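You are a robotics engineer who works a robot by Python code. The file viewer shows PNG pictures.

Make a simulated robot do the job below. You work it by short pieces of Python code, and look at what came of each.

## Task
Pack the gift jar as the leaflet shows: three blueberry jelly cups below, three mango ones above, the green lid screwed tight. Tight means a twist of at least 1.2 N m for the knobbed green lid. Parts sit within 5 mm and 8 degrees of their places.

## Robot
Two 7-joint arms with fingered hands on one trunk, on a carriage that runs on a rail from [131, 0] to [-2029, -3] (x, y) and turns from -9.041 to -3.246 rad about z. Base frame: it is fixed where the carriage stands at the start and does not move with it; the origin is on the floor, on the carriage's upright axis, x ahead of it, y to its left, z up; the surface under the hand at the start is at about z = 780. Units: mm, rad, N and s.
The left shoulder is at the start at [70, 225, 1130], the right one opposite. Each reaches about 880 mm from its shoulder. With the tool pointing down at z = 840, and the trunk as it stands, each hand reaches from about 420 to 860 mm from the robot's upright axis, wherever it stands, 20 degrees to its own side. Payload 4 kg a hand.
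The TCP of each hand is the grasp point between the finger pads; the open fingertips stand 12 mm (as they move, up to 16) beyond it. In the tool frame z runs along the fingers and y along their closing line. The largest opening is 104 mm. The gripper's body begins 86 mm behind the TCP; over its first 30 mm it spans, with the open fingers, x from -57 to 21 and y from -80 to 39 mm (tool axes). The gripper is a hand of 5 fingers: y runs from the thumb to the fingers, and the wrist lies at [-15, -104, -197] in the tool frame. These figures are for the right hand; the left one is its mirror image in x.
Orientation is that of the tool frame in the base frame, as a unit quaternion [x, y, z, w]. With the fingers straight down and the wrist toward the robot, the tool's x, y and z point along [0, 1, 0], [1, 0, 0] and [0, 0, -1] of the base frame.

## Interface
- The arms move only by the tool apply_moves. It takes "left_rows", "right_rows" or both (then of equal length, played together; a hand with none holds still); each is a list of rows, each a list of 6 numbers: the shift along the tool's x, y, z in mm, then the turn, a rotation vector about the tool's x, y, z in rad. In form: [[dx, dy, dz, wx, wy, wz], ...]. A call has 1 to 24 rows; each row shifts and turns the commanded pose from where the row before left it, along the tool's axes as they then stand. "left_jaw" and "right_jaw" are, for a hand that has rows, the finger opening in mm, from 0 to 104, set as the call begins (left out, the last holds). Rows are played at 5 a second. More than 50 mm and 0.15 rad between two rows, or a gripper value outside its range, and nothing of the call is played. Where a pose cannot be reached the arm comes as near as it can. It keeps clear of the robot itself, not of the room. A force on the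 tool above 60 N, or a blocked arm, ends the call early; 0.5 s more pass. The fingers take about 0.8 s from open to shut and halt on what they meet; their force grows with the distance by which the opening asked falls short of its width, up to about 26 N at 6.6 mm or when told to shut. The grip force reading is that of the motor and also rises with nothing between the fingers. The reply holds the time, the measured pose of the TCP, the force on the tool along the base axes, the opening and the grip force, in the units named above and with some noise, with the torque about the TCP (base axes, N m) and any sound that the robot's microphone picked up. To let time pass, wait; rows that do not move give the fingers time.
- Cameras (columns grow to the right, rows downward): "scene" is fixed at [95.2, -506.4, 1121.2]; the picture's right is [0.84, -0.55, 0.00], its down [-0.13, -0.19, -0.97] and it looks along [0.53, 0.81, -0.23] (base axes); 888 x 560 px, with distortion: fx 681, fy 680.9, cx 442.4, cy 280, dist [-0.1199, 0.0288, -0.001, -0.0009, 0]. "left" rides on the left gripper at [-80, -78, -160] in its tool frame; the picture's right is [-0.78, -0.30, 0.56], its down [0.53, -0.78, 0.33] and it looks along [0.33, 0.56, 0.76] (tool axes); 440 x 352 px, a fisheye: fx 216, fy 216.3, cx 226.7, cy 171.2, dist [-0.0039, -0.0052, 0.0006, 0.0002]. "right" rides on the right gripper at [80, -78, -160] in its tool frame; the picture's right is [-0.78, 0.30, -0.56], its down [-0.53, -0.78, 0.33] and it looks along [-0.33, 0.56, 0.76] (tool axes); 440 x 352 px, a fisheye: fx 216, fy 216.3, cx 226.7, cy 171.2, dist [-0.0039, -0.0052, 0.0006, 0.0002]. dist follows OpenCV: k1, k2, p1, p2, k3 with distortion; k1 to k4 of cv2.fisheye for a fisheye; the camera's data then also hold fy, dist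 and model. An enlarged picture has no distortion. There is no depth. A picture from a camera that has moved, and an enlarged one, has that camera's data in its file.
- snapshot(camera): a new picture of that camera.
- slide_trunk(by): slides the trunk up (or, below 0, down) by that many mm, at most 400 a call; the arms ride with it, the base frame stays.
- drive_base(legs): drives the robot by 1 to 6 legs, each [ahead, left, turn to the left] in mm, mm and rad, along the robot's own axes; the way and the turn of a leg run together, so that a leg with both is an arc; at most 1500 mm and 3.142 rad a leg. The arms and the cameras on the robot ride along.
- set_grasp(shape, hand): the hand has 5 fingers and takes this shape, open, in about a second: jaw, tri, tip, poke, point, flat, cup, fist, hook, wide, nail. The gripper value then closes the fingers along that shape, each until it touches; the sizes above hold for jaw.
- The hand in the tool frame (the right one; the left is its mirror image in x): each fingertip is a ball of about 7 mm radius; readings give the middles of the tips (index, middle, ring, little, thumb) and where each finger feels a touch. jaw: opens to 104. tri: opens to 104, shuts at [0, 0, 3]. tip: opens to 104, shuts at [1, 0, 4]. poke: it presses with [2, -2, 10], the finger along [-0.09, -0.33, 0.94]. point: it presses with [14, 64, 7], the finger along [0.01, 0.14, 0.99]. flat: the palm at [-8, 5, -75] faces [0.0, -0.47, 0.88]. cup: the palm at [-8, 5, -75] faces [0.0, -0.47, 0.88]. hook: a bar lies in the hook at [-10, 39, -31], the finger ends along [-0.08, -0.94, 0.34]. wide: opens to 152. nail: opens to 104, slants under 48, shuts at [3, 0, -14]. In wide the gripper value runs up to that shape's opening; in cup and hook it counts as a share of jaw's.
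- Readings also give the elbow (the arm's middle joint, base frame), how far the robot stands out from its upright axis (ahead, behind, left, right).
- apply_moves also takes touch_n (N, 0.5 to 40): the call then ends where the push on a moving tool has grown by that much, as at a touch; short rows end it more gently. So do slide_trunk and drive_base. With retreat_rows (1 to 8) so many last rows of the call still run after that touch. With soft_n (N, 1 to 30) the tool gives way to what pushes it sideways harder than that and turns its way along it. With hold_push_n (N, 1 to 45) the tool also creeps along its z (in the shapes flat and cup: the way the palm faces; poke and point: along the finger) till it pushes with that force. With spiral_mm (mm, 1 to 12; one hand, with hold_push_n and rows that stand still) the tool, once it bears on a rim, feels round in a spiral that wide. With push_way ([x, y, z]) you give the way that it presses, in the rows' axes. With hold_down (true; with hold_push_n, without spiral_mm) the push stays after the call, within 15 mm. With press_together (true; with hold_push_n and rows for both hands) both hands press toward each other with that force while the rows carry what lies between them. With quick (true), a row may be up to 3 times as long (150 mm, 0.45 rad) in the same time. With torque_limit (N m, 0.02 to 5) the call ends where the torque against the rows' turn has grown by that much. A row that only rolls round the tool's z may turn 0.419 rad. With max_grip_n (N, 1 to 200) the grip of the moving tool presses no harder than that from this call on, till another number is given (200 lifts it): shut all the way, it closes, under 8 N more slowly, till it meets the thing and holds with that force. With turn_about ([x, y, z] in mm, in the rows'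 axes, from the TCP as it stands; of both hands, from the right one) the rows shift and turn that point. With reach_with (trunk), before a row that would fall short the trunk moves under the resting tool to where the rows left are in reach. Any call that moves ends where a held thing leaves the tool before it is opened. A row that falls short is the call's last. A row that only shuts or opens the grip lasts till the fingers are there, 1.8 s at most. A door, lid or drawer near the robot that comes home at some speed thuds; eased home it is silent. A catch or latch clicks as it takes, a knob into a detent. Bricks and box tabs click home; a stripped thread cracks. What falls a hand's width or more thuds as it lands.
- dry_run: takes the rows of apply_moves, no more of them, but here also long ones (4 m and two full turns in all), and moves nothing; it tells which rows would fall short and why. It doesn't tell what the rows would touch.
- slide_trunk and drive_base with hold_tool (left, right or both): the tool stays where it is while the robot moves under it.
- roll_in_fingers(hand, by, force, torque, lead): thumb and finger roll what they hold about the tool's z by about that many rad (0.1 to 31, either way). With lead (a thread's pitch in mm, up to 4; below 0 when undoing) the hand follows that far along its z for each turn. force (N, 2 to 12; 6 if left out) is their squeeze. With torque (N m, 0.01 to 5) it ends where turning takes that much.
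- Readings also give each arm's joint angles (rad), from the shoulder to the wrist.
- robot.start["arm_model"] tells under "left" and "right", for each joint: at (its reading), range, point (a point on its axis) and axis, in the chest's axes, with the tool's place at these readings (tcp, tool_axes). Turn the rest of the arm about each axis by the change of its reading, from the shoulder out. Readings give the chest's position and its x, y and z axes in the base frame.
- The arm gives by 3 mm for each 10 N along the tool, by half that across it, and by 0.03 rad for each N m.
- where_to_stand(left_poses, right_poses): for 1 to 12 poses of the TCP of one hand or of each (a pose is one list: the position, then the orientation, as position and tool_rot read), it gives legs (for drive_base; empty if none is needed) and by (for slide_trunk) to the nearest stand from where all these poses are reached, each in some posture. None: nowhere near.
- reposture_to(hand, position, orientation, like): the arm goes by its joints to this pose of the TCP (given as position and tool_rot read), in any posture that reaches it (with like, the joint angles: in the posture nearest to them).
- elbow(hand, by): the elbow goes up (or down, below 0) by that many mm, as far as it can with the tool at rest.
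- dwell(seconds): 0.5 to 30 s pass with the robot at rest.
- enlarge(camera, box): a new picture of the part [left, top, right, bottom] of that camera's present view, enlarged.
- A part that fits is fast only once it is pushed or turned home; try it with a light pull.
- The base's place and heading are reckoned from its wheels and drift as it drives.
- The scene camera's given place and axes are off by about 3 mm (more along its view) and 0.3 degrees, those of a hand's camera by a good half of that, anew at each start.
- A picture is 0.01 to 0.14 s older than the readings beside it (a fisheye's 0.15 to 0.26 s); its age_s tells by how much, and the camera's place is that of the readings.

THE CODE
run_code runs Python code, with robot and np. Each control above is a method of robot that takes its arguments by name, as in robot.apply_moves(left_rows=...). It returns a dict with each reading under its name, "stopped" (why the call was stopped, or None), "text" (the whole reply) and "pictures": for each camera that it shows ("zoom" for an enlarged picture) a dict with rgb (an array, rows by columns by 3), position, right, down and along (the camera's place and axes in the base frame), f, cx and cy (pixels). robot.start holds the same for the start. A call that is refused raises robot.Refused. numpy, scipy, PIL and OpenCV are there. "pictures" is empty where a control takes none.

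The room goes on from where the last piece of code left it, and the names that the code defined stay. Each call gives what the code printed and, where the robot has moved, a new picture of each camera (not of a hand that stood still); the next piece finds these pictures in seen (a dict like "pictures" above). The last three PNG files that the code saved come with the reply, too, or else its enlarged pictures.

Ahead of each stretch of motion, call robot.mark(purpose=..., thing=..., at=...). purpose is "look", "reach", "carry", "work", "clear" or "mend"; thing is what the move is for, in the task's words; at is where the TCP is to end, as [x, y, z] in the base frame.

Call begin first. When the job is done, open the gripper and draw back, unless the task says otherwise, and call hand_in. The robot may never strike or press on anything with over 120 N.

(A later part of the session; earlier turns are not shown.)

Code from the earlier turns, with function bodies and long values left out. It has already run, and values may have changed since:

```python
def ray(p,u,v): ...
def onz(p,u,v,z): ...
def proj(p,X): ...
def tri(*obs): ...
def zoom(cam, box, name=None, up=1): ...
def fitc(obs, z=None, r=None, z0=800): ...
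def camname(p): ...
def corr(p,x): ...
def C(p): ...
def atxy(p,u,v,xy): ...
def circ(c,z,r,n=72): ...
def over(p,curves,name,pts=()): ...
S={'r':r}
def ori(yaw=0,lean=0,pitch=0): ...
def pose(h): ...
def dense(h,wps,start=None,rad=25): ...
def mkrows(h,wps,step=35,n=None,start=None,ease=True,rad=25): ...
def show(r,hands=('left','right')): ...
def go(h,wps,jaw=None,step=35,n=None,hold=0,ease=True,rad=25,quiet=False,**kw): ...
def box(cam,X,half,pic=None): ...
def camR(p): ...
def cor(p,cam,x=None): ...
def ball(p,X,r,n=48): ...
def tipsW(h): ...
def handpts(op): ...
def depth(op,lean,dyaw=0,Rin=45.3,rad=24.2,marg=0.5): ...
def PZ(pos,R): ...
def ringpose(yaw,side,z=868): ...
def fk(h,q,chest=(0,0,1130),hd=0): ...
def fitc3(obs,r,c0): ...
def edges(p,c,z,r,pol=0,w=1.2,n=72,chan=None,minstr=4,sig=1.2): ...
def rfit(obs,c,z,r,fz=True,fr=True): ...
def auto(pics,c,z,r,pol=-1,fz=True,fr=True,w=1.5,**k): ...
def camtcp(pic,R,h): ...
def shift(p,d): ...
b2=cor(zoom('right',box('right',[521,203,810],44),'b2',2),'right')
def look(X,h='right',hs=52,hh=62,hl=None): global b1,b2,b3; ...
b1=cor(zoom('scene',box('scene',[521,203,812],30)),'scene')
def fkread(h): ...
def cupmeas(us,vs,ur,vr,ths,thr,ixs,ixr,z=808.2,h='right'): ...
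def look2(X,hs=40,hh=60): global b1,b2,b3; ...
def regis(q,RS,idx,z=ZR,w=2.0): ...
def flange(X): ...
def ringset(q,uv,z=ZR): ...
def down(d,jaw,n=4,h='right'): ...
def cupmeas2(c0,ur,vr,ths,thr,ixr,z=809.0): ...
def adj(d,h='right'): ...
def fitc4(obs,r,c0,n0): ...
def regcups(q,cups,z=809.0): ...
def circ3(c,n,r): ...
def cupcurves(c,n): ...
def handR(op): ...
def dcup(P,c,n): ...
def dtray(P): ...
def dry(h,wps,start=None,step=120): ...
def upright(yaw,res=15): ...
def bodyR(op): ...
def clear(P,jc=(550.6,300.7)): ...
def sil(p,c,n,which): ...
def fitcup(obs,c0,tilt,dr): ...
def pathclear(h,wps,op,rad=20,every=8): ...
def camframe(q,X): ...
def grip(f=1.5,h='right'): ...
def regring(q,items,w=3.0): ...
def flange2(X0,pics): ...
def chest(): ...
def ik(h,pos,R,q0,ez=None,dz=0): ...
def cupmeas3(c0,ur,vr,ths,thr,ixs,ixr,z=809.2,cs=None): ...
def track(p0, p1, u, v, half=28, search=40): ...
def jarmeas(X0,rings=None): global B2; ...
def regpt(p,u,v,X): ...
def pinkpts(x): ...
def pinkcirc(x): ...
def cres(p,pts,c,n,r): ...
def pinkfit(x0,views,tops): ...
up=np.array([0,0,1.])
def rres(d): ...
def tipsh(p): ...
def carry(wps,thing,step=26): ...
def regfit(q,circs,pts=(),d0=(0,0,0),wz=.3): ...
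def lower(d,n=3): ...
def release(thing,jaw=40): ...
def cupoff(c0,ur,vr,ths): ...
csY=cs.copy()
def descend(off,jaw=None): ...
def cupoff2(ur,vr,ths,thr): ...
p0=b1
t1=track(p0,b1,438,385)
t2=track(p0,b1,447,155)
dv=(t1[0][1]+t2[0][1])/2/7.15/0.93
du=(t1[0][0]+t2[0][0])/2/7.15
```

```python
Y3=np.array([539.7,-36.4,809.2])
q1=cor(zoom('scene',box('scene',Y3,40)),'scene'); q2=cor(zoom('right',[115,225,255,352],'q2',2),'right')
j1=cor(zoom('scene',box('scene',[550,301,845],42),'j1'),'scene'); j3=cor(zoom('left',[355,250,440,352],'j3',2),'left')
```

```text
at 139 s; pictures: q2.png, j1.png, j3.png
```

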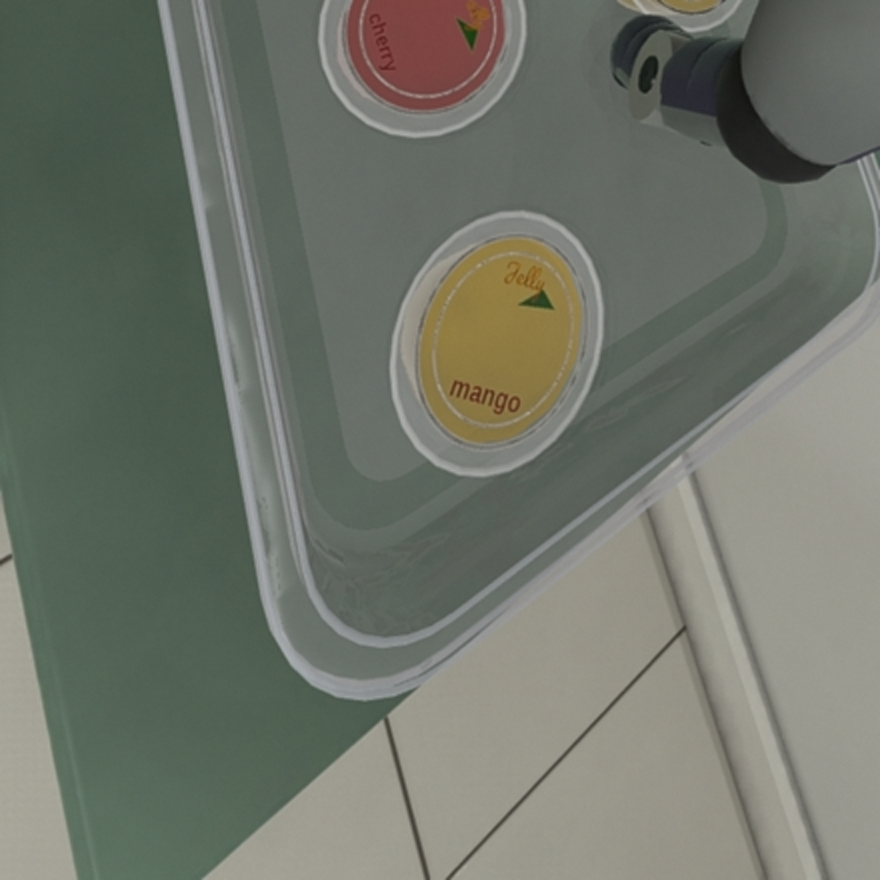

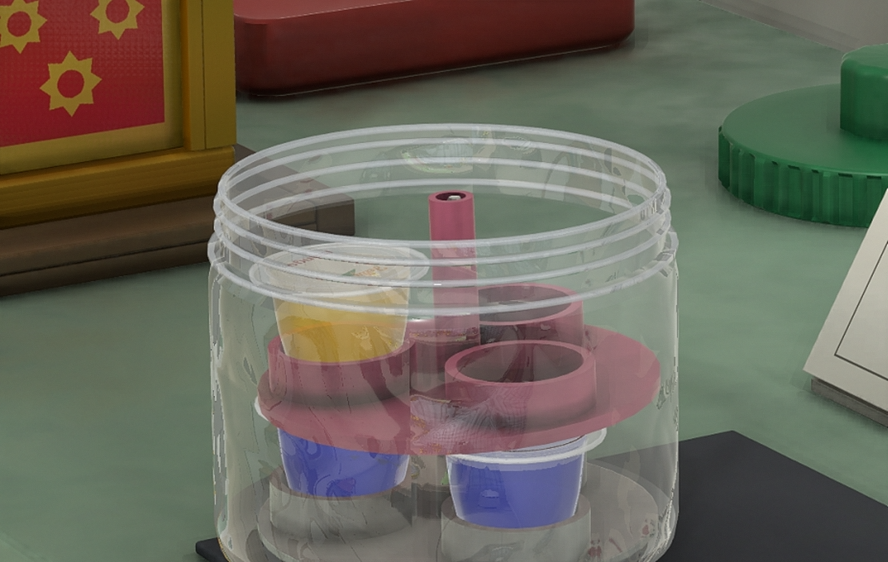

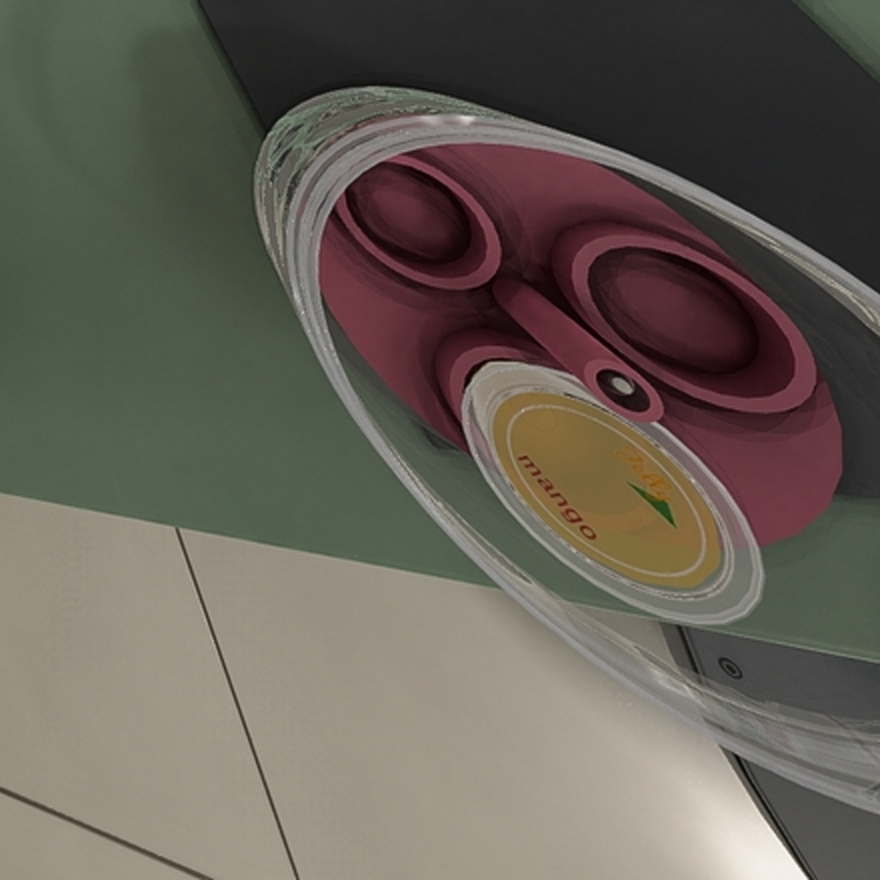

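```python
cs3=auto([q1],Y3,809.2,19.45,fz=False,fr=False,w=1.5)[0]; cr=auto([q2],onz(q2,497,343,809.2),809.2,19.1,fz=False,w=2)[0]; print(cs3,cr)
Q=shift(q2,cs3[:2]-cr[:2])
wall3=np.array([onz(Q,u,v,806) for u,v in [(207,20),(245,230),(280,420),(308,570),(325,610),(355,634),(390,641),(430,630),(520,565),(640,480),(760,385),(860,290)]])[:,:2]; print(wall3-cs3[:2])
cR2=auto([Q],onz(Q,422,25,809.2),809.2,19.1,fz=False,fr=False,w=2)[0]; print(cR2)
W=np.concatenate([np.linspace(a,b,20) for a,b in zip(wall3[:-1],wall3[1:])])
for yaw in range(-70,95,5):
    d=np.array([np.cos(np.radians(yaw)),np.sin(np.radians(yaw))])
    print(yaw,[(round(float(np.linalg.norm(W-(cs3[:2]+sg*30.5*d),axis=1).min()-7.3),1),round(float(np.linalg.norm(cR2[:2]-(cs3[:2]+sg*30.5*d))-26.7),1)) for sg in(1,-1)])
# jar
rs=auto([j1],[549,302],862.36,47.63,fz=False,fr=False,w=2.0); print('rim scene',rs)
inner=[(320,255),(330,215),(360,172),(420,148),(480,143),(560,152),(660,186),(760,240),(850,303),(325,320),(350,385),(400,460),(470,540),(560,620)]
from scipy.optimize import least_squares
s=least_squares(lambda c:cres(j3,inner,np.array([c[0],c[1],862.36]),up,c[2]),[549,301,45.6]); print('rim left',s.x,np.round(s.fun,2))
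tl=onz(j3,624,391,859.2); print('tube left',tl,'tube-rim',tl[:2]-s.x[:2], 'scene',onz(j1,451,196,859.2))
r1=auto([j3],onz(j3,690,322,828.6),828.6,15.9,pol=0,fz=False,fr=False,w=1.0); r3=auto([j3],onz(j3,418,222,828.9),828.9,15.9,pol=0,fz=False,fr=False,w=1.0); print(r1,r3)
over(j3,[circ(s.x,862.36,s.x[2]),circ(r1[0],828.6,15.9),circ(r3[0],828.9,15.9),circ(tl,859.2,4.8)],'o3')
```

```text
[540.16 -36.85 809.2   19.45] [538.53 -35.15 809.2   19.07]
[[-29.87  67.05]
 [-32.03  33.76]
 [-33.72   6.44]
 [-34.91 -13.5 ]
 [-34.11 -19.39]
 [-31.31 -24.63]
 [-27.31 -28.55]
 [-21.92 -31.05]
 [ -7.1  -32.41]
 [ 16.31 -34.79]
 [ 46.1  -36.27]
 [ 78.89 -35.2 ]]
[543.46  16.84 809.2   19.1 ]
-70 [(-1.8, 56.0), (14.6, 1.8)]
-65 [(-0.5, 55.2), (12.2, 4.0)]
-60 [(0.9, 54.3), (9.9, 6.3)]
-55 [(2.6, 53.2), (7.8, 8.7)]
-50 [(4.3, 52.1), (5.8, 11.3)]
-45 [(6.2, 50.7), (3.9, 13.9)]
-40 [(8.2, 49.3), (2.2, 16.6)]
-35 [(10.4, 47.7), (0.7, 19.2)]
-30 [(12.7, 46.0), (-0.5, 21.9)]
-25 [(15.1, 44.2), (-1.6, 24.5)]
-20 [(17.6, 42.3), (-2.5, 27.1)]
-15 [(20.2, 40.2), (-3.1, 29.6)]
-10 [(22.8, 38.1), (-3.6, 32.1)]
-5 [(25.5, 35.8), (-3.7, 34.4)]
0 [(28.1, 33.5), (-3.7, 36.7)]
5 [(30.8, 31.1), (-3.4, 38.9)]
10 [(33.4, 28.6), (-2.9, 41.1)]
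15 [(36.0, 26.0), (-2.2, 43.1)]
20 [(38.5, 23.4), (-1.2, 44.9)]
25 [(40.9, 20.8), (-0.1, 46.7)]
30 [(43.2, 18.2), (0.9, 48.4)]
35 [(45.3, 15.5), (1.6, 49.9)]
40 [(47.4, 12.9), (1.8, 51.3)]
45 [(46.9, 10.3), (1.5, 52.6)]
50 [(44.9, 7.7), (0.6, 53.7)]
55 [(42.7, 5.3), (-0.9, 54.7)]
60 [(40.3, 3.1), (-2.1, 55.5)]
65 [(37.9, 1.1), (-3.1, 56.2)]
70 [(35.4, -0.7), (-3.9, 56.8)]
75 [(32.8, -2.0), (-4.4, 57.2)]
80 [(30.2, -3.0), (-4.7, 57.5)]
85 [(27.5, -3.4), (-4.8, 57.6)]
90 [(24.9, -3.3), (-4.6, 57.6)]
rim scene (array([548.77, 301.75, 862.36,  47.63]), 0.15, 73)
rim left [548.82 300.19  44.57] [-0.53 -0.58  0.04 -0.06  0.19  0.8   0.56 -0.27 -0.84  0.03  0.35 -0.01  0.05  0.25]
tube left [548.51 297.59 859.2 ] tube-rim [-0.31 -2.6 ] scene [550.23 300.34 859.2 ]
(array([550.44, 272.35, 828.6 ,  15.9 ]), 0.09, 62) (array([569.63, 310.01, 828.9 ,  15.9 ]), 0.12, 31)
at 139 s; pictures: o3.png
```

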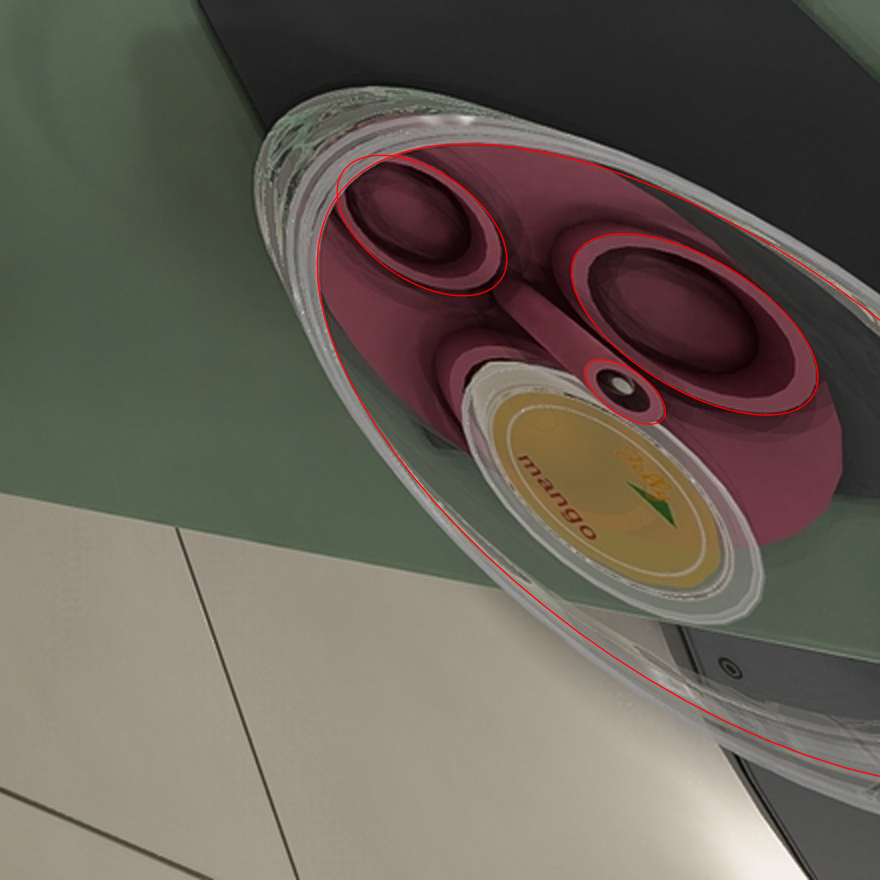

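```python
p,R=pose('right')
T=np.array([568.0,311.0,881.])
wps=[([p[0],p[1],855],ori(45,0,-1.5)),([585,90,895],ori(52,0,-1.5)),([570,225,915],ori(72,0,-1.5)),([T[0],T[1],914],ori(82,0,-1.5)),(T,ori(82,0,-1.5))]
carry(wps,'second mango jelly cup',step=28)
```

```text
6 rows: every row is in reach
right 
{'jar': (6.0, 0.99), 'table': (18.7, 0.0), 'tray': (0.0, 0.0), 'leaflet': (46.6, 0.0)}
t 143.0 stopped None
right [567.1, 312.6, 878.9] [0.071, 0.997, 0.012, 0.001] F [0.2, -0.4, 0.3] M [-0.04, -0.01, -0.01] gap 35.2 grip 1.8
   tips [-0.6, 25.0, 3.7] [-0.1, -25.3, 3.6] q [1.379, 0.047, -1.508, 1.457, -1.93, 0.948, -2.882] elbow [569.2, -118.7, 1066.5]
   left_mean force [0.09, 0.05, -0.04]
   right_mean force [-0.21, 0.07, -0.46]
   right_touch [[-1.4, 19.2, 3.9], None, None, None, [0.7, -17.7, 3.2]]
   right joints allow a turn about the tool's z of [1.571, 0.0]
at 143 s; pictures: scene, right, b1.png, b2.png
```

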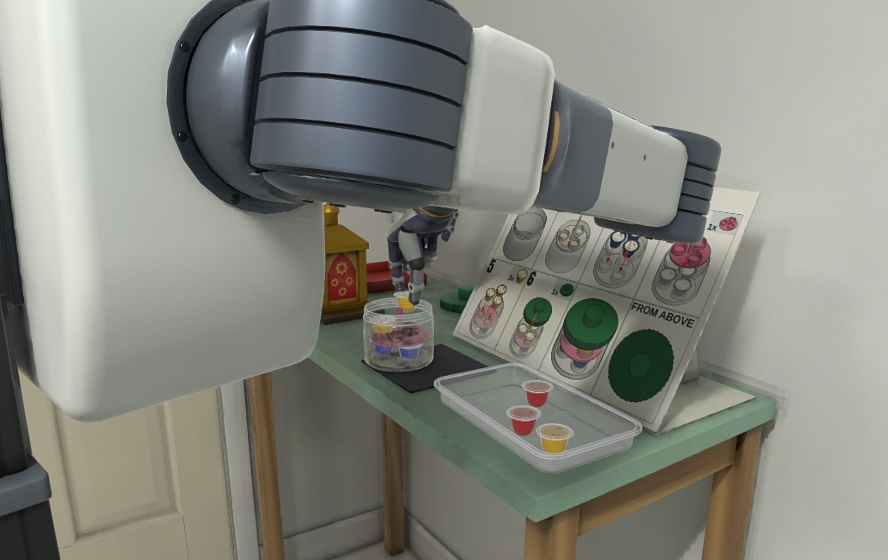

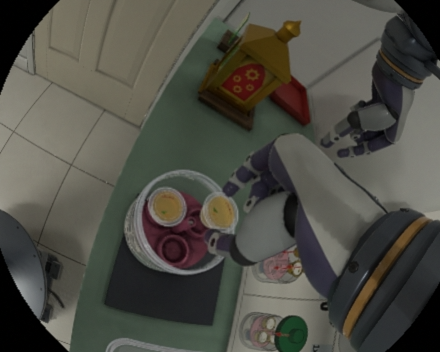

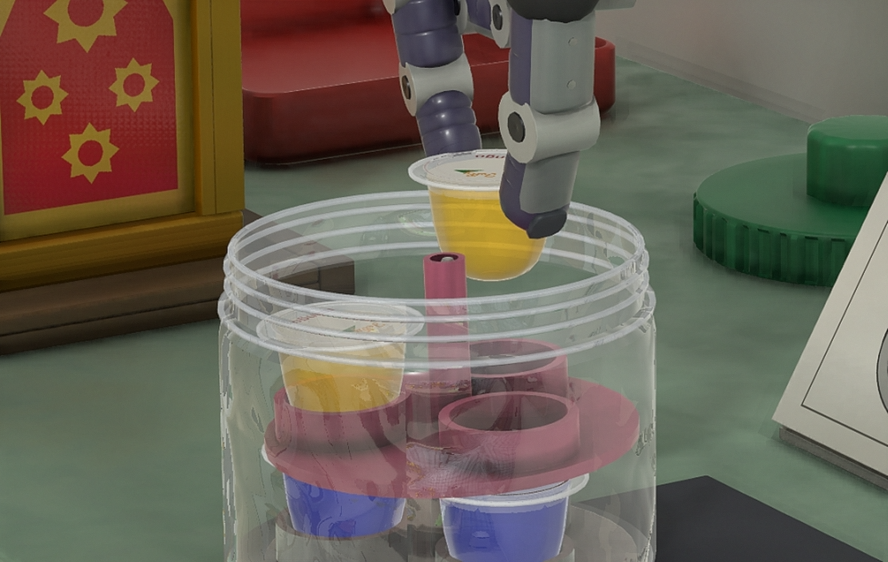

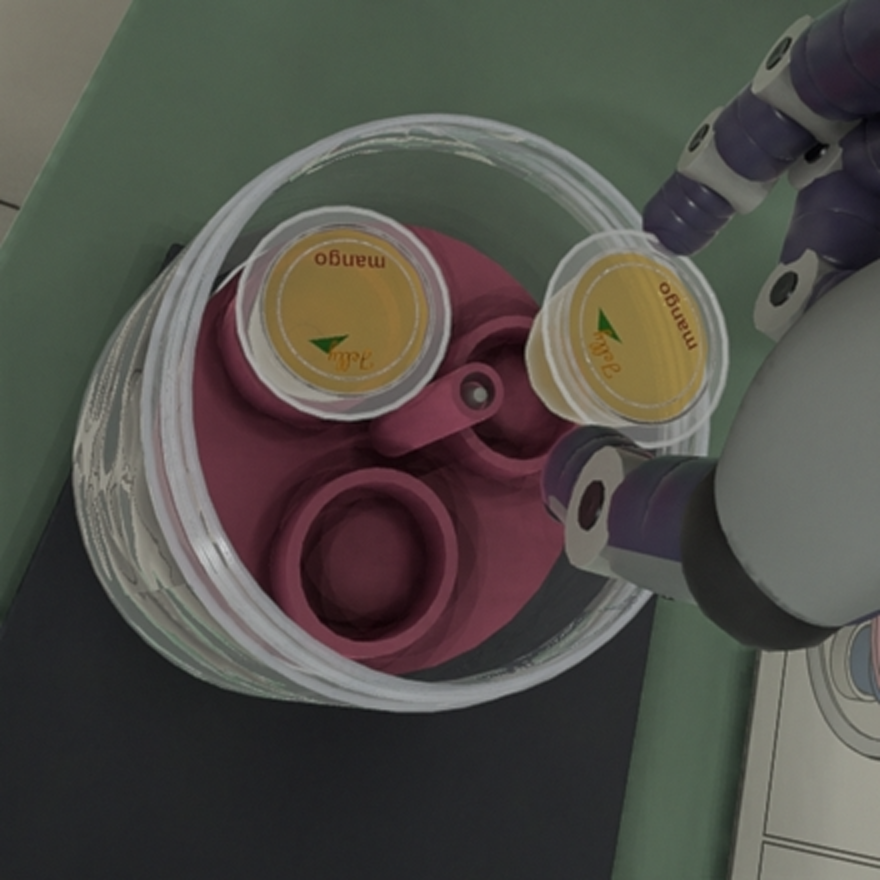

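```python
def jarreg(b1,b2,tube1,tube2,rim0,d0=(3,-1,0)):
    # register the hand picture on the rim and the tube's top
    c=np.array(rim0,float); d=np.array(d0,float); T=np.array([550,299.5,859.2])
    for w in (2.0,1.2,0.8):
        q=shift(b2,d)
        e1=edges(b1,c,862.36,47.63,-1,w); e2=edges(q,c,862.36,47.63,-1,w,minstr=12); e3=edges(q,c,862.36,45.5,1,w,minstr=12)
        cam=np.array(q['position'])[:2]-c[:2]
        e3=[e for e in e3 if (onz(q,*e,862.36)[:2]-c[:2])@cam>0]; e2=[e for e in e2 if (onz(q,*e,862.36)[:2]-c[:2])@cam<0]
        def res(x):
            q=shift(b2,x[:3]); C=np.array([x[3],x[4],862.36]); T=x[5:8]
            o=cres(b1,e1,C,up,47.63)+cres(q,e2,C,up,47.63)+cres(q,e3,C,up,x[8])+[.2*x[2],2*(T[2]-859.3),(x[8]-45.5)]
            for p_,uv in((b1,tube1),(q,tube2)):
                oo,dd=ray(p_,*uv); wv=T-oo; o+=list(3*(wv-dd*(wv@dd)))
            return o
        s=least_squares(res,list(d)+list(c[:2])+list(T)+[45.5],loss='soft_l1',f_scale=.2); d=s.x[:3]; c[:2]=s.x[3:5]; T=s.x[5:8]
    print('shift',d,'rim',c,'ri',s.x[8].round(2),'tube',T,'tube-rim',T[:2]-c[:2],len(e1),len(e2),len(e3),np.sqrt(np.mean(s.fun**2)).round(2))
    return shift(b2,d),c,T
B2,RIM,TT=jarreg(b1,b2,(444,258),(476,392),[548.5,300.9,862.36])
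X0,e=tri((b1,492,170),(B2,635,337)); f=flange2(X0,[b1,B2])
PK,e,n=pinkfit([550.3,299.3,816.9,0,0,-88],[(b1,[0,2]),(B2,[0,2])],[]); print(PK,e,n,pinkpts(PK)[:2])
X1,e=tri((b1,340,325),(B2,345,312)); m1=flange2(X1,[b1,B2])
over(B2,pinkcirc(PK)+[circ(f,f[2],19.35),circ(m1,m1[2],19.35),circ(RIM,RIM[2],45.5),circ(RIM,RIM[2],47.63)],'o2',[TT])
```

```text
shift [ 1.75  0.77 -1.1 ] rim [548.54 301.08 862.36] ri 45.57 tube [549.82 299.73 859.31] tube-rim [ 1.28 -1.35] 62 25 34 0.23
flange [570.7  314.4  873.97  19.35] (array([570.61, 314.39, 874.09]), array([-0.16,  0.71]), 0.23)
[551.09 299.4  816.95  -1.09  -1.42 -87.94] 0.19176895985369968 [72, 47, 72, 53] (array([[551.7 , 274.79, 828.94],
       [528.87, 311.26, 827.68],
       [571.87, 312.82, 828.71]]), array([550.07, 300.2 , 858.53]))
flange [528.69 310.69 843.9   19.35] (array([528.59, 310.63, 844.12]), array([-1.28,  0.33]), 0.23)
at 143 s; pictures: o2.png
```

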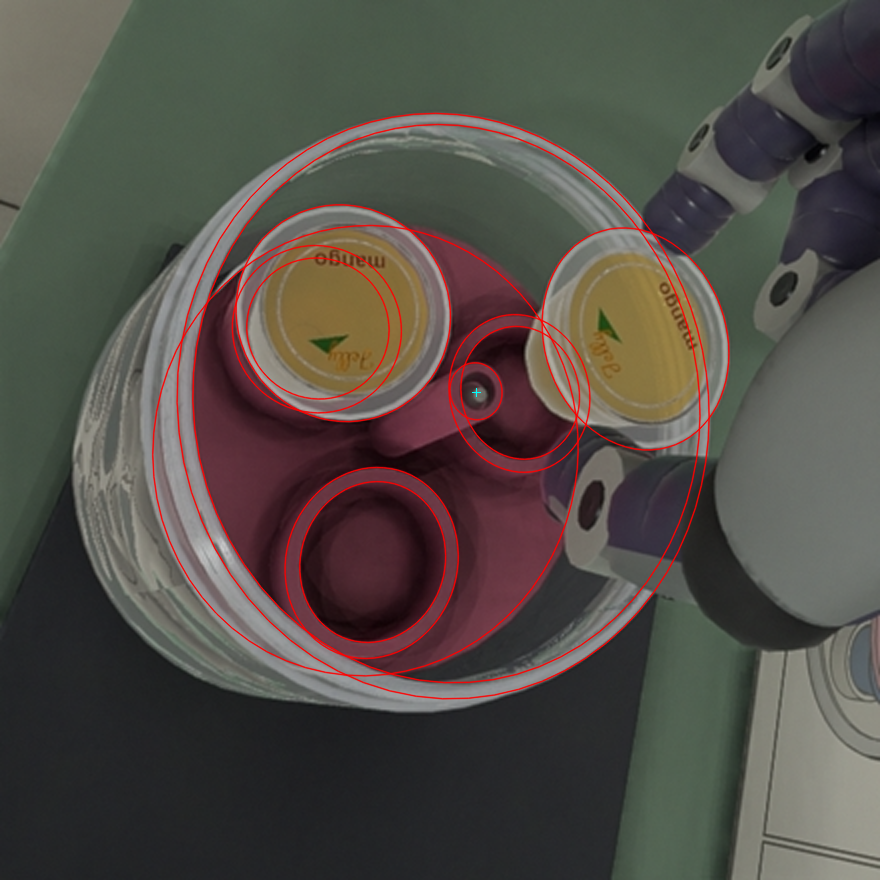

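```python
p,R=pose('right')
r=adj(R.inv().apply([0.1,-1.0,-0.4]))
look([552,301,858],hs=45,hh=70)
def status(X0,ring,d0):
    global B2,RIM2,TT2,f
    q=shift(b2,d0); T=auto([q],TT,859.3,4.8,pol=0,fz=False,fr=False,w=1.6)[0]
    t2=tuple(proj(q,T[:3])[0]); t1=tuple(proj(b1,TT)[0])
    B2,RIM2,TT2=jarreg(b1,b2,t1,t2,RIM,d0)
    f=flange2(X0,[b1,B2])
    print('to rim',45.55-19.35-np.linalg.norm(f[:2]-RIM2[:2]),'to tube',np.linalg.norm(f[:2]-TT2[:2])-24.15,'ring off',f[:2]-pinkpts(PK)[0][ring][:2])
    over(B2,[circ(f,f[2],19.35),circ(RIM2,RIM2[2],45.5),circ(RIM2,RIM2[2],47.63),circ(TT2,TT2[2],4.8)],'b2',[TT2])
status(np.array([570.7,313.4,873.6]),2,(1.75,0.77,-1.1))
```

```text
t 143.7 stopped None
right [567.1, 309.3, 879.6] [0.071, 0.997, 0.013, 0.002] F [1.1, 0.6, -0.4] M [-0.01, -0.01, 0.01] gap 35.2 grip 1.7
   tips [-0.6, 25.0, 3.7] [-0.1, -25.3, 3.6] q [1.381, 0.052, -1.508, 1.463, -1.93, 0.948, -2.88] elbow [571.1, -120.4, 1067.3]
   left_mean force [-0.13, 0.09, 0.07]
   right_mean force [0.3, 0.06, 0.03]
   right_touch [[-1.7, 18.3, 3.3], None, None, None, [1.8, -18.0, 2.8]]
   right joints allow a turn about the tool's z of [1.571, 0.0]
shift [1.57 0.85 2.27] rim [548.41 301.02 862.36] ri 45.41 tube [550.32 300.28 859.21] tube-rim [ 1.9  -0.74] 61 28 14 0.3
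flange [570.08 313.58 874.34  19.35] (array([570.2 , 313.63, 874.24]), array([-0.2 ,  1.01]), 0.24)
to rim 1.1472805704549849 to tube -0.32229465062576423 ring off [-1.78  0.77]
at 144 s; pictures: scene, b1.png, b2.png
```

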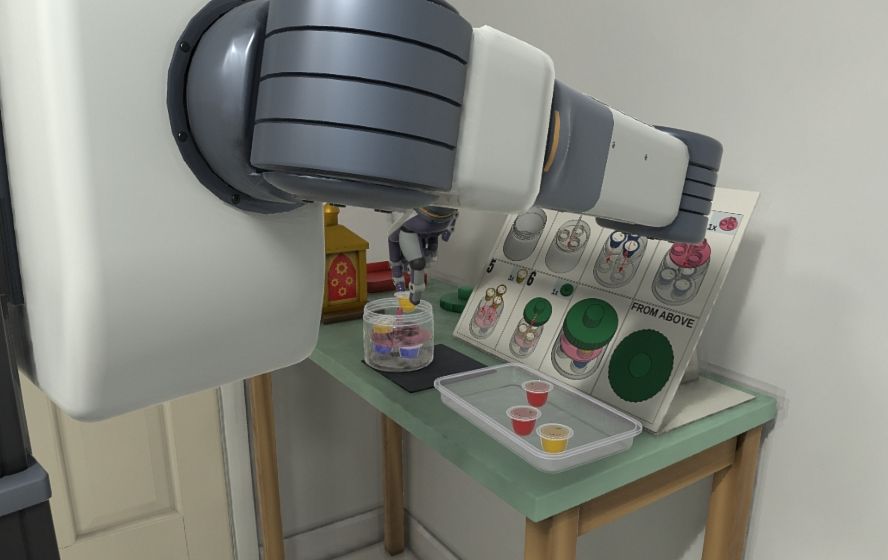

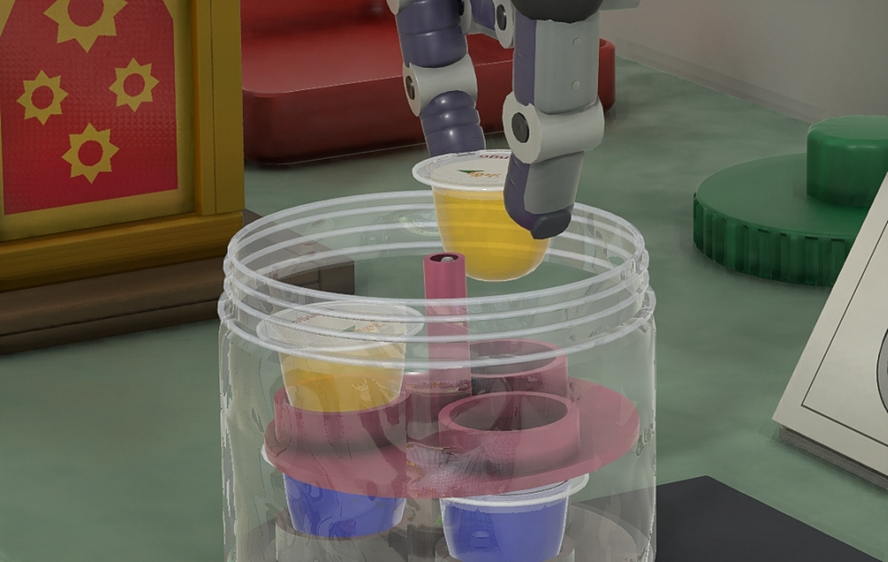

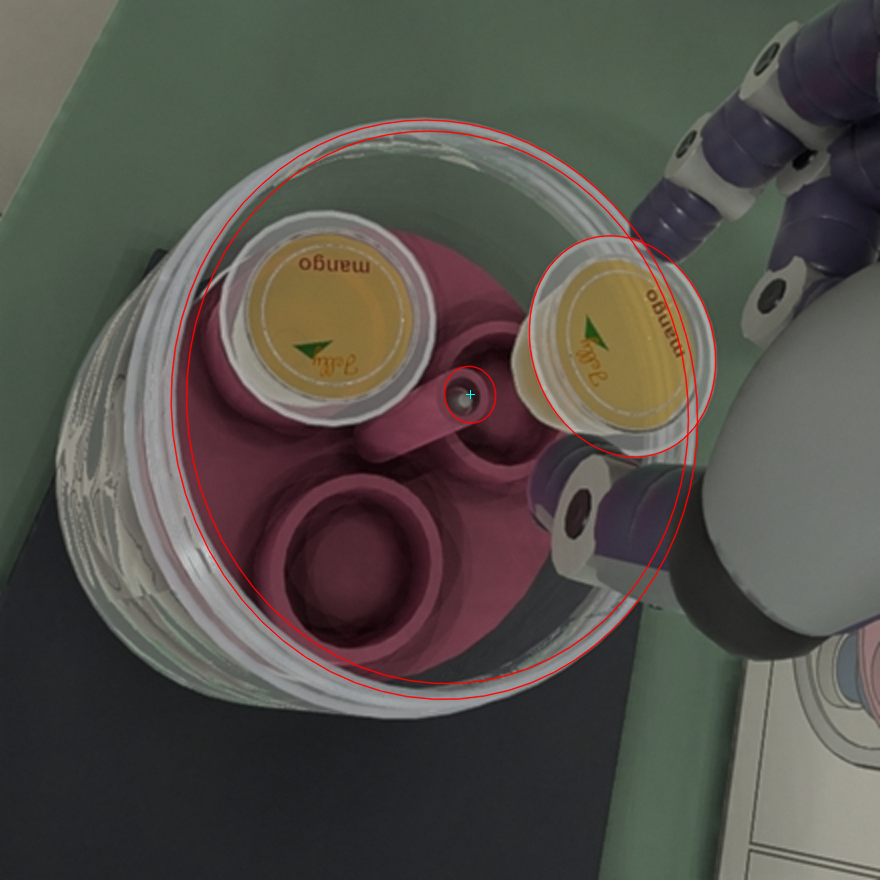

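```python
look([552,301,858],hs=45,hh=70)
a=auto([b2],onz(b2,327,318,843.9),843.9,19.2,fz=False,fr=True,w=2)[0]; print(a)
d0=list(m1[:2]-a[:2])+[0]
B2,RIM2,TT2=jarreg(b1,b2,(444,258),(460,397),RIM,d0)
f=flange2(np.array([571,313.2,873.8]),[b1,B2])
print('to rim',45.55-19.35-np.linalg.norm(f[:2]-RIM2[:2]),'to tube',np.linalg.norm(f[:2]-TT2[:2])-24.15,'ring off',f[:2]-pinkpts(PK)[0][2][:2])
over(B2,[circ(f,f[2],19.35),circ(RIM2,RIM2[2],45.5),circ(RIM2,RIM2[2],47.63),circ(TT2,TT2[2],4.8),circ(m1,m1[2],19.3)],'b2',[TT2])
```

```text
[525.24 308.48 843.9   19.19]
shift [3.33 1.9  0.43] rim [548.61 300.99 862.36] ri 45.56 tube [549.69 299.61 859.33] tube-rim [ 1.09 -1.38] 62 26 34 0.26
flange [571.08 313.92 873.95  19.35] (array([571.1 , 313.96, 873.89]), array([0.42, 0.35]), 0.27)
to rim 0.27799654301165333 to tube 1.5783200512992934 ring off [-0.79  1.1 ]
at 144 s; pictures: b1.png, b2.png
```

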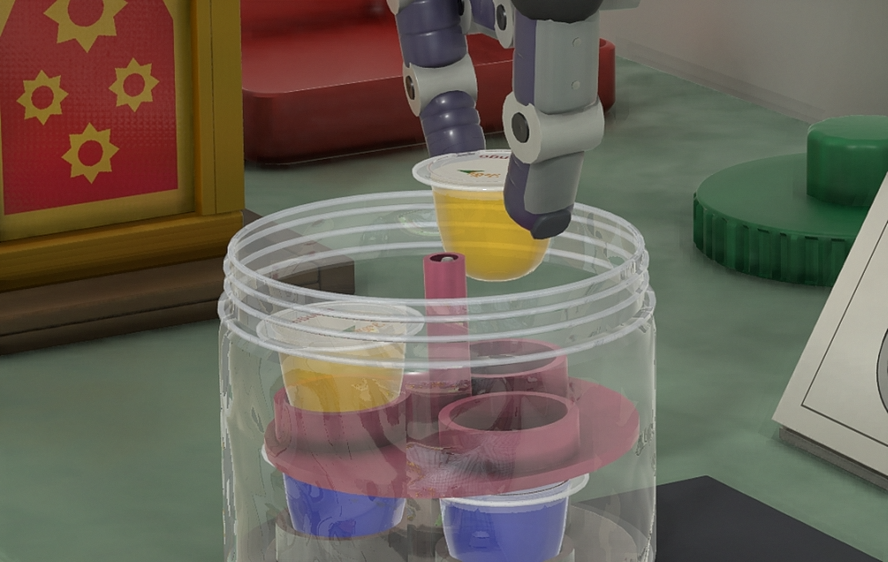

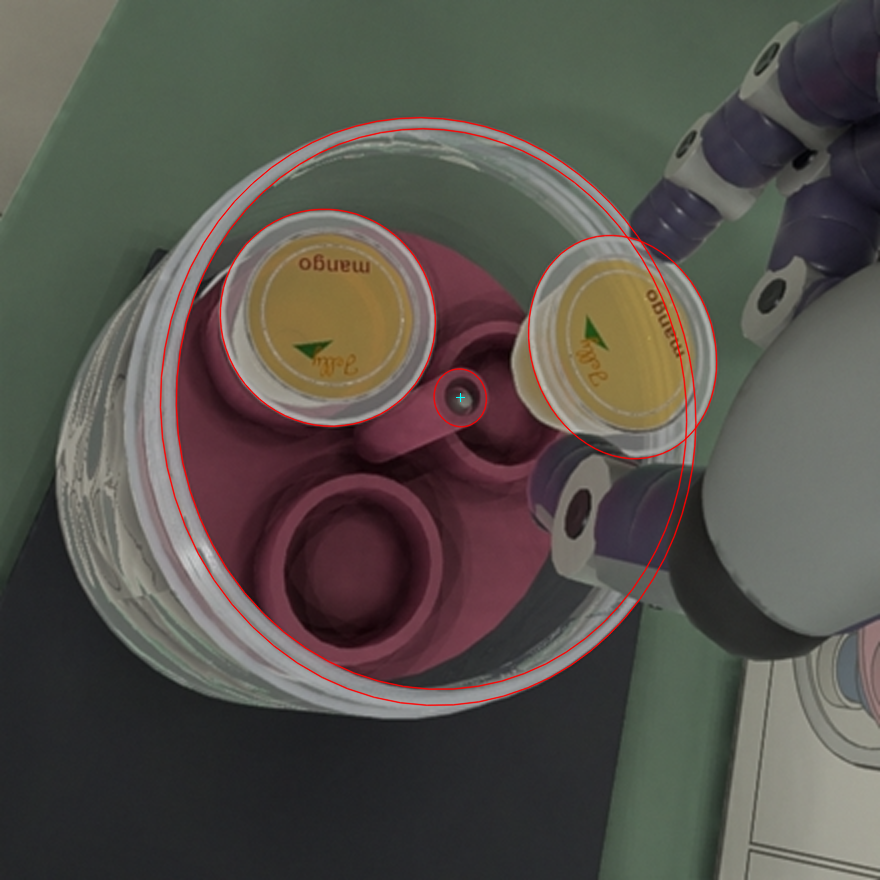

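```python
def status(X0,ring,ua,tube1=(444,258)):
    global B2,RIM2,TT2,f
    a=auto([b2],onz(b2,*ua,843.9),843.9,19.2,fz=False,fr=True,w=4)[0]
    d0=list(m1[:2]-a[:2])+[0]; q=shift(b2,d0)
    T=auto([q],TT,859.3,3.05,pol=1,fz=False,fr=False,w=1.2)[0]
    B2,RIM2,TT2=jarreg(b1,b2,tube1,tuple(proj(q,T[:3])[0]),RIM,d0)
    f=flange2(X0,[b1,B2])
    g=(45.55-19.35-np.linalg.norm(f[:2]-RIM2[:2]),np.linalg.norm(f[:2]-TT2[:2])-24.15)
    print('to rim, tube',g,'ring off',f[:2]-pinkpts(PK)[0][ring][:2])
    over(B2,[circ(f,f[2],19.35),circ(RIM2,RIM2[2],45.5),circ(RIM2,RIM2[2],47.63),circ(TT2,TT2[2],4.8),circ(m1,m1[2],19.3)],'o2',[TT2]); return g
p,R=pose('right')
r=adj(R.inv().apply([-0.55,-0.35,0]))
look([552,301,858],hs=45,hh=70)
g=status(np.array([570.6,313.6,873.9]),2,(335,316))
```

```text
t 144.6 stopped None
right [566.9, 309.6, 879.8] [0.071, 0.997, 0.013, 0.002] F [0.0, 0.9, -1.0] M [-0.04, 0.0, -0.01] gap 35.2 grip 1.5
   tips [-0.6, 25.0, 3.7] [-0.1, -25.3, 3.6] q [1.379, 0.051, -1.508, 1.463, -1.932, 0.949, -2.878] elbow [568.5, -120.1, 1068.7]
   left_mean force [0.34, 0.22, 0.2]
   right_mean force [-0.17, -0.02, -0.17]
   right_touch [[-0.7, 19.1, 4.2], None, None, None, [0.8, -17.9, 2.6]]
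   right joints allow a turn about the tool's z of [1.571, 0.0]
shift [ 4.1  -1.55 -0.75] rim [548.56 300.94 862.36] ri 45.6 tube [549.85 299.86 859.28] tube-rim [ 1.28 -1.09] 62 25 32 0.23
flange [571.09 312.96 874.13  19.35] (array([570.91, 312.91, 874.17]), array([-0.04,  0.42]), 0.36)
to rim, tube (np.float64(0.6667056872953232), np.float64(0.811202891021999)) ring off [-0.78  0.14]
at 145 s; pictures: scene, b1.png, b2.png, o2.png
```

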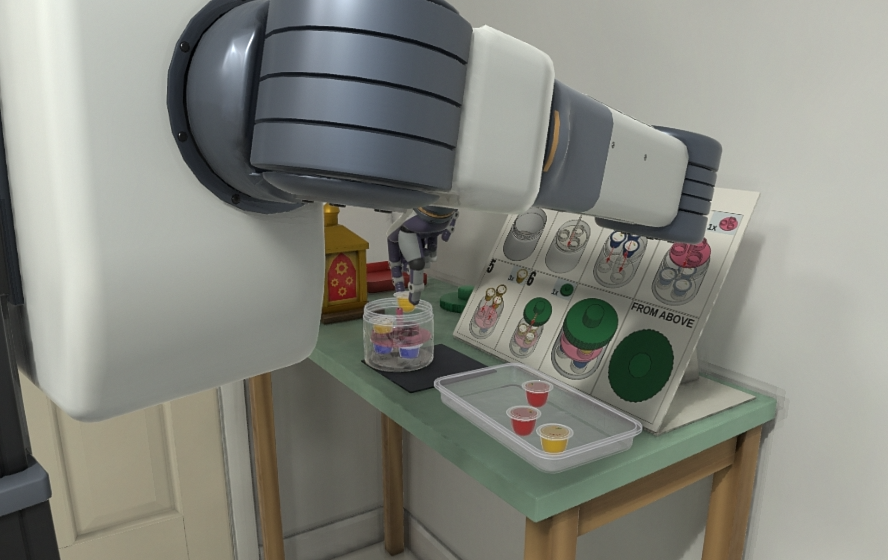

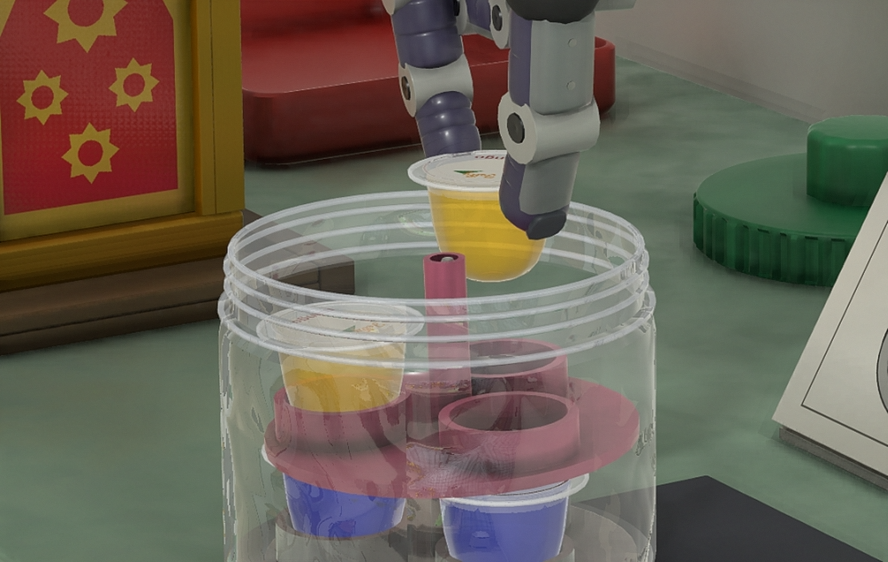

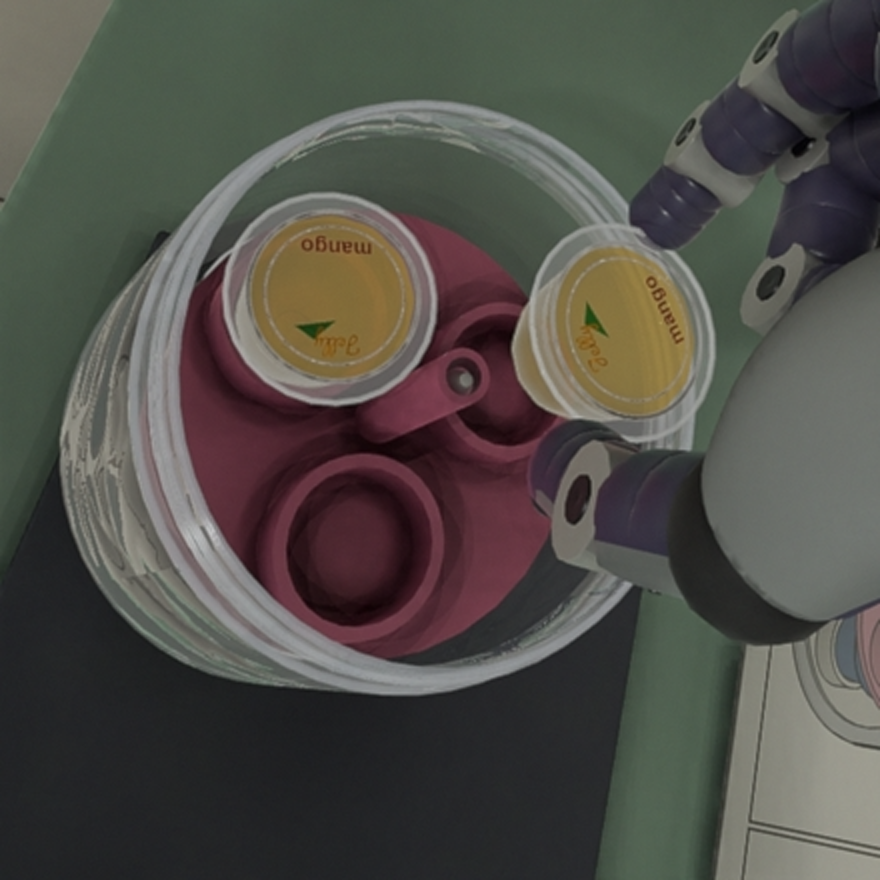

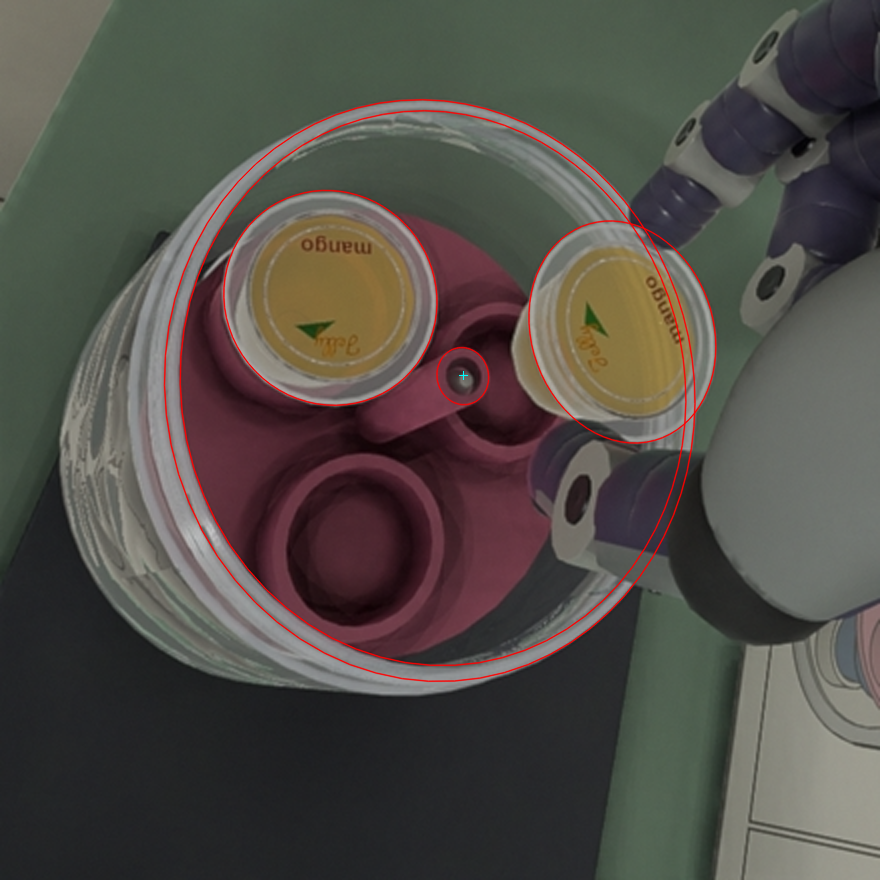

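```python
look([552,301,858],hs=45,hh=70)
g=status(np.array([570.6,313.6,873.9]),2,(331,300))
for q in (b1,B2): print(auto([q],f,f[2],19.35,fz=False,fr=True,w=1.5))
```

```text
shift [ 4.09 -1.52 -0.72] rim [548.56 300.98 862.36] ri 45.61 tube [549.84 299.84 859.29] tube-rim [ 1.28 -1.14] 62 25 32 0.24
flange [571.11 312.96 874.11  19.35] (array([570.91, 312.96, 874.18]), array([-0.17,  0.41]), 0.33)
to rim, tube (np.float64(0.6680270948565408), np.float64(0.8402198148574556)) ring off [-0.76  0.14]
(array([570.52, 313.13, 874.11,  19.71]), 0.1, 50)
(array([571.08, 312.85, 874.11,  19.2 ]), 0.06, 66)
at 145 s; pictures: b1.png, b2.png, o2.png
```

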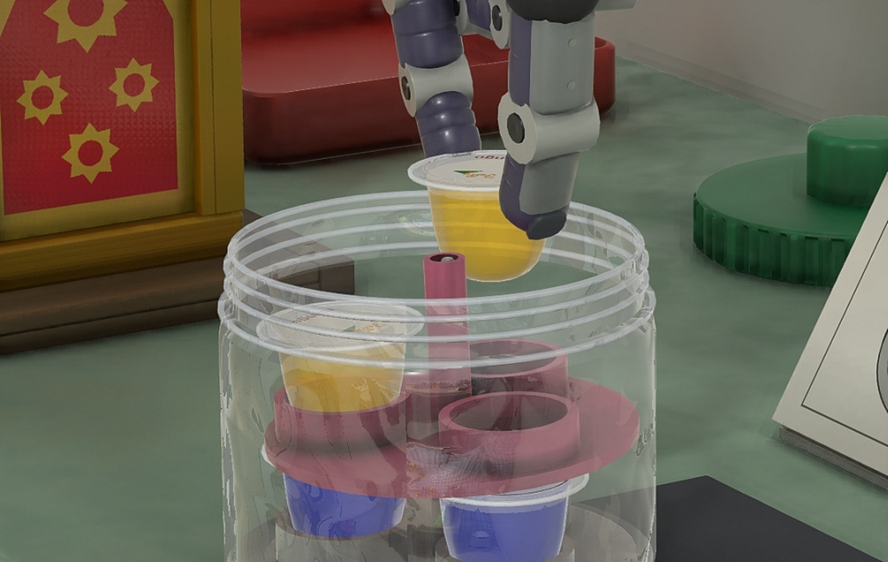

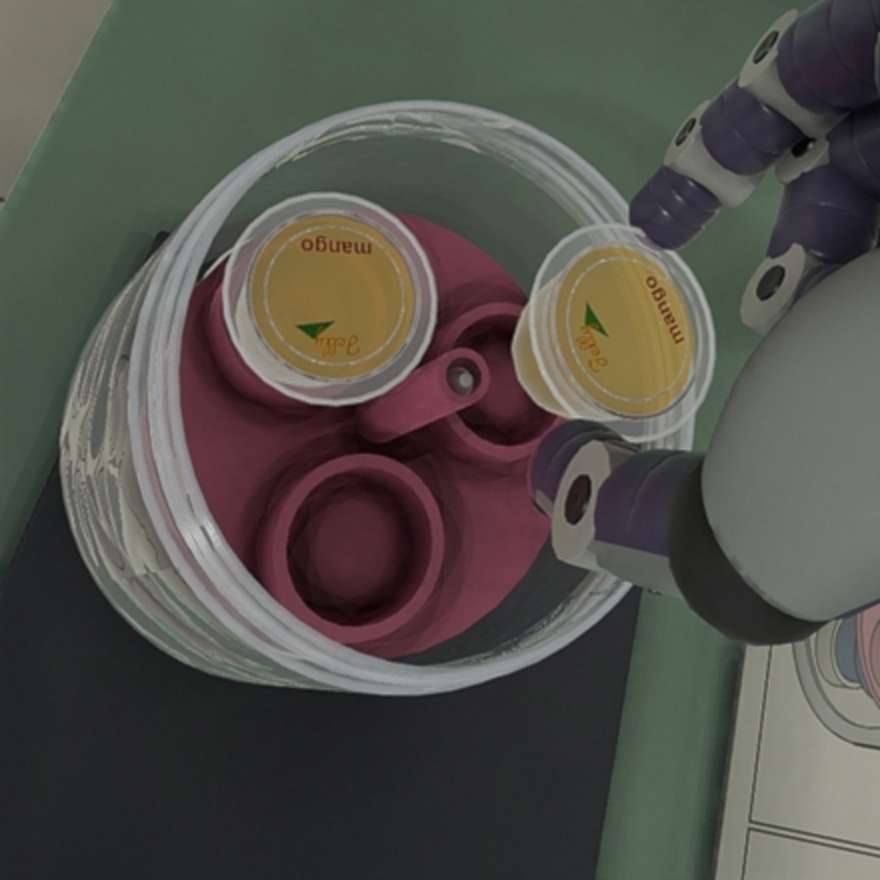

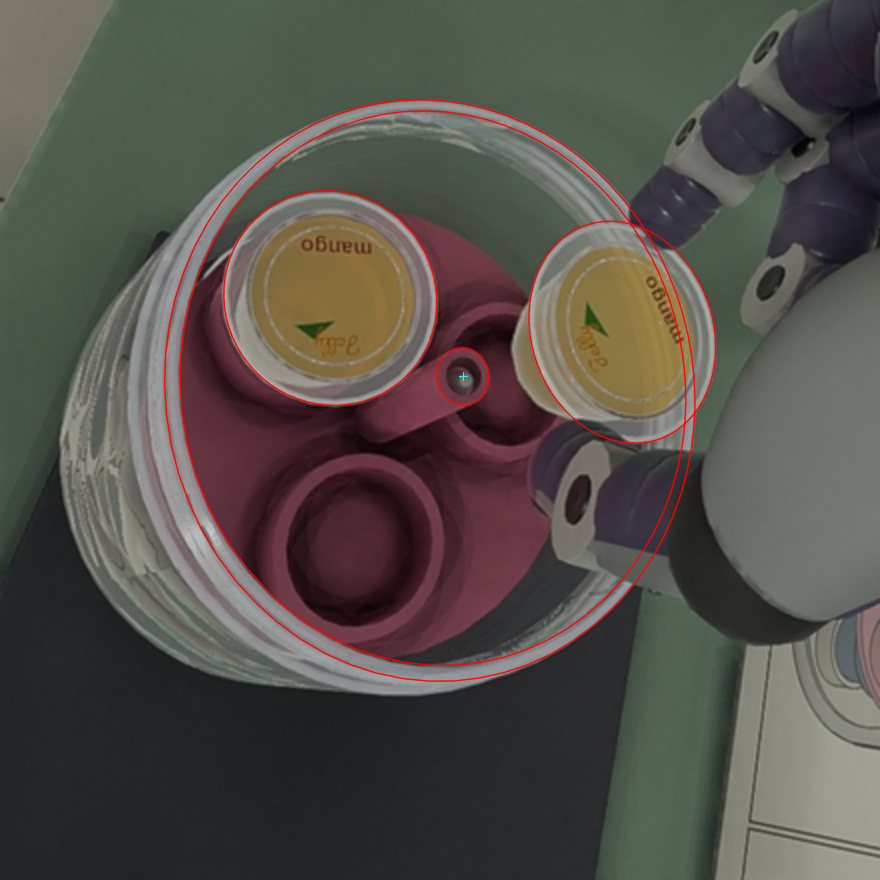

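```python
r=robot.dwell(seconds=0.5); S['r']=r
look([552,301,858],hs=45,hh=70)
g=status(np.array([570.6,313.4,873.9]),2,(331,300))
for q in (b1,B2): print(auto([q],f,f[2],19.35,fz=False,fr=True,w=1.5))
```

```text
shift [ 3.3  -0.86 -0.78] rim [548.59 301.05 862.36] ri 45.55 tube [549.93 300.   859.25] tube-rim [ 1.34 -1.05] 62 25 34 0.23
flange [570.31 313.64 874.    19.35] (array([570.34, 313.61, 874.01]), array([0.02, 0.5 ]), 0.29)
to rim, tube (np.float64(1.0946988273538203), np.float64(0.37201485465879713)) ring off [-1.56  0.82]
(array([570.57, 313.43, 874.  ,  19.74]), 0.08, 50)
(array([570.3 , 313.54, 874.  ,  19.2 ]), 0.05, 67)
at 145 s; pictures: scene, b1.png, b2.png, o2.png
```

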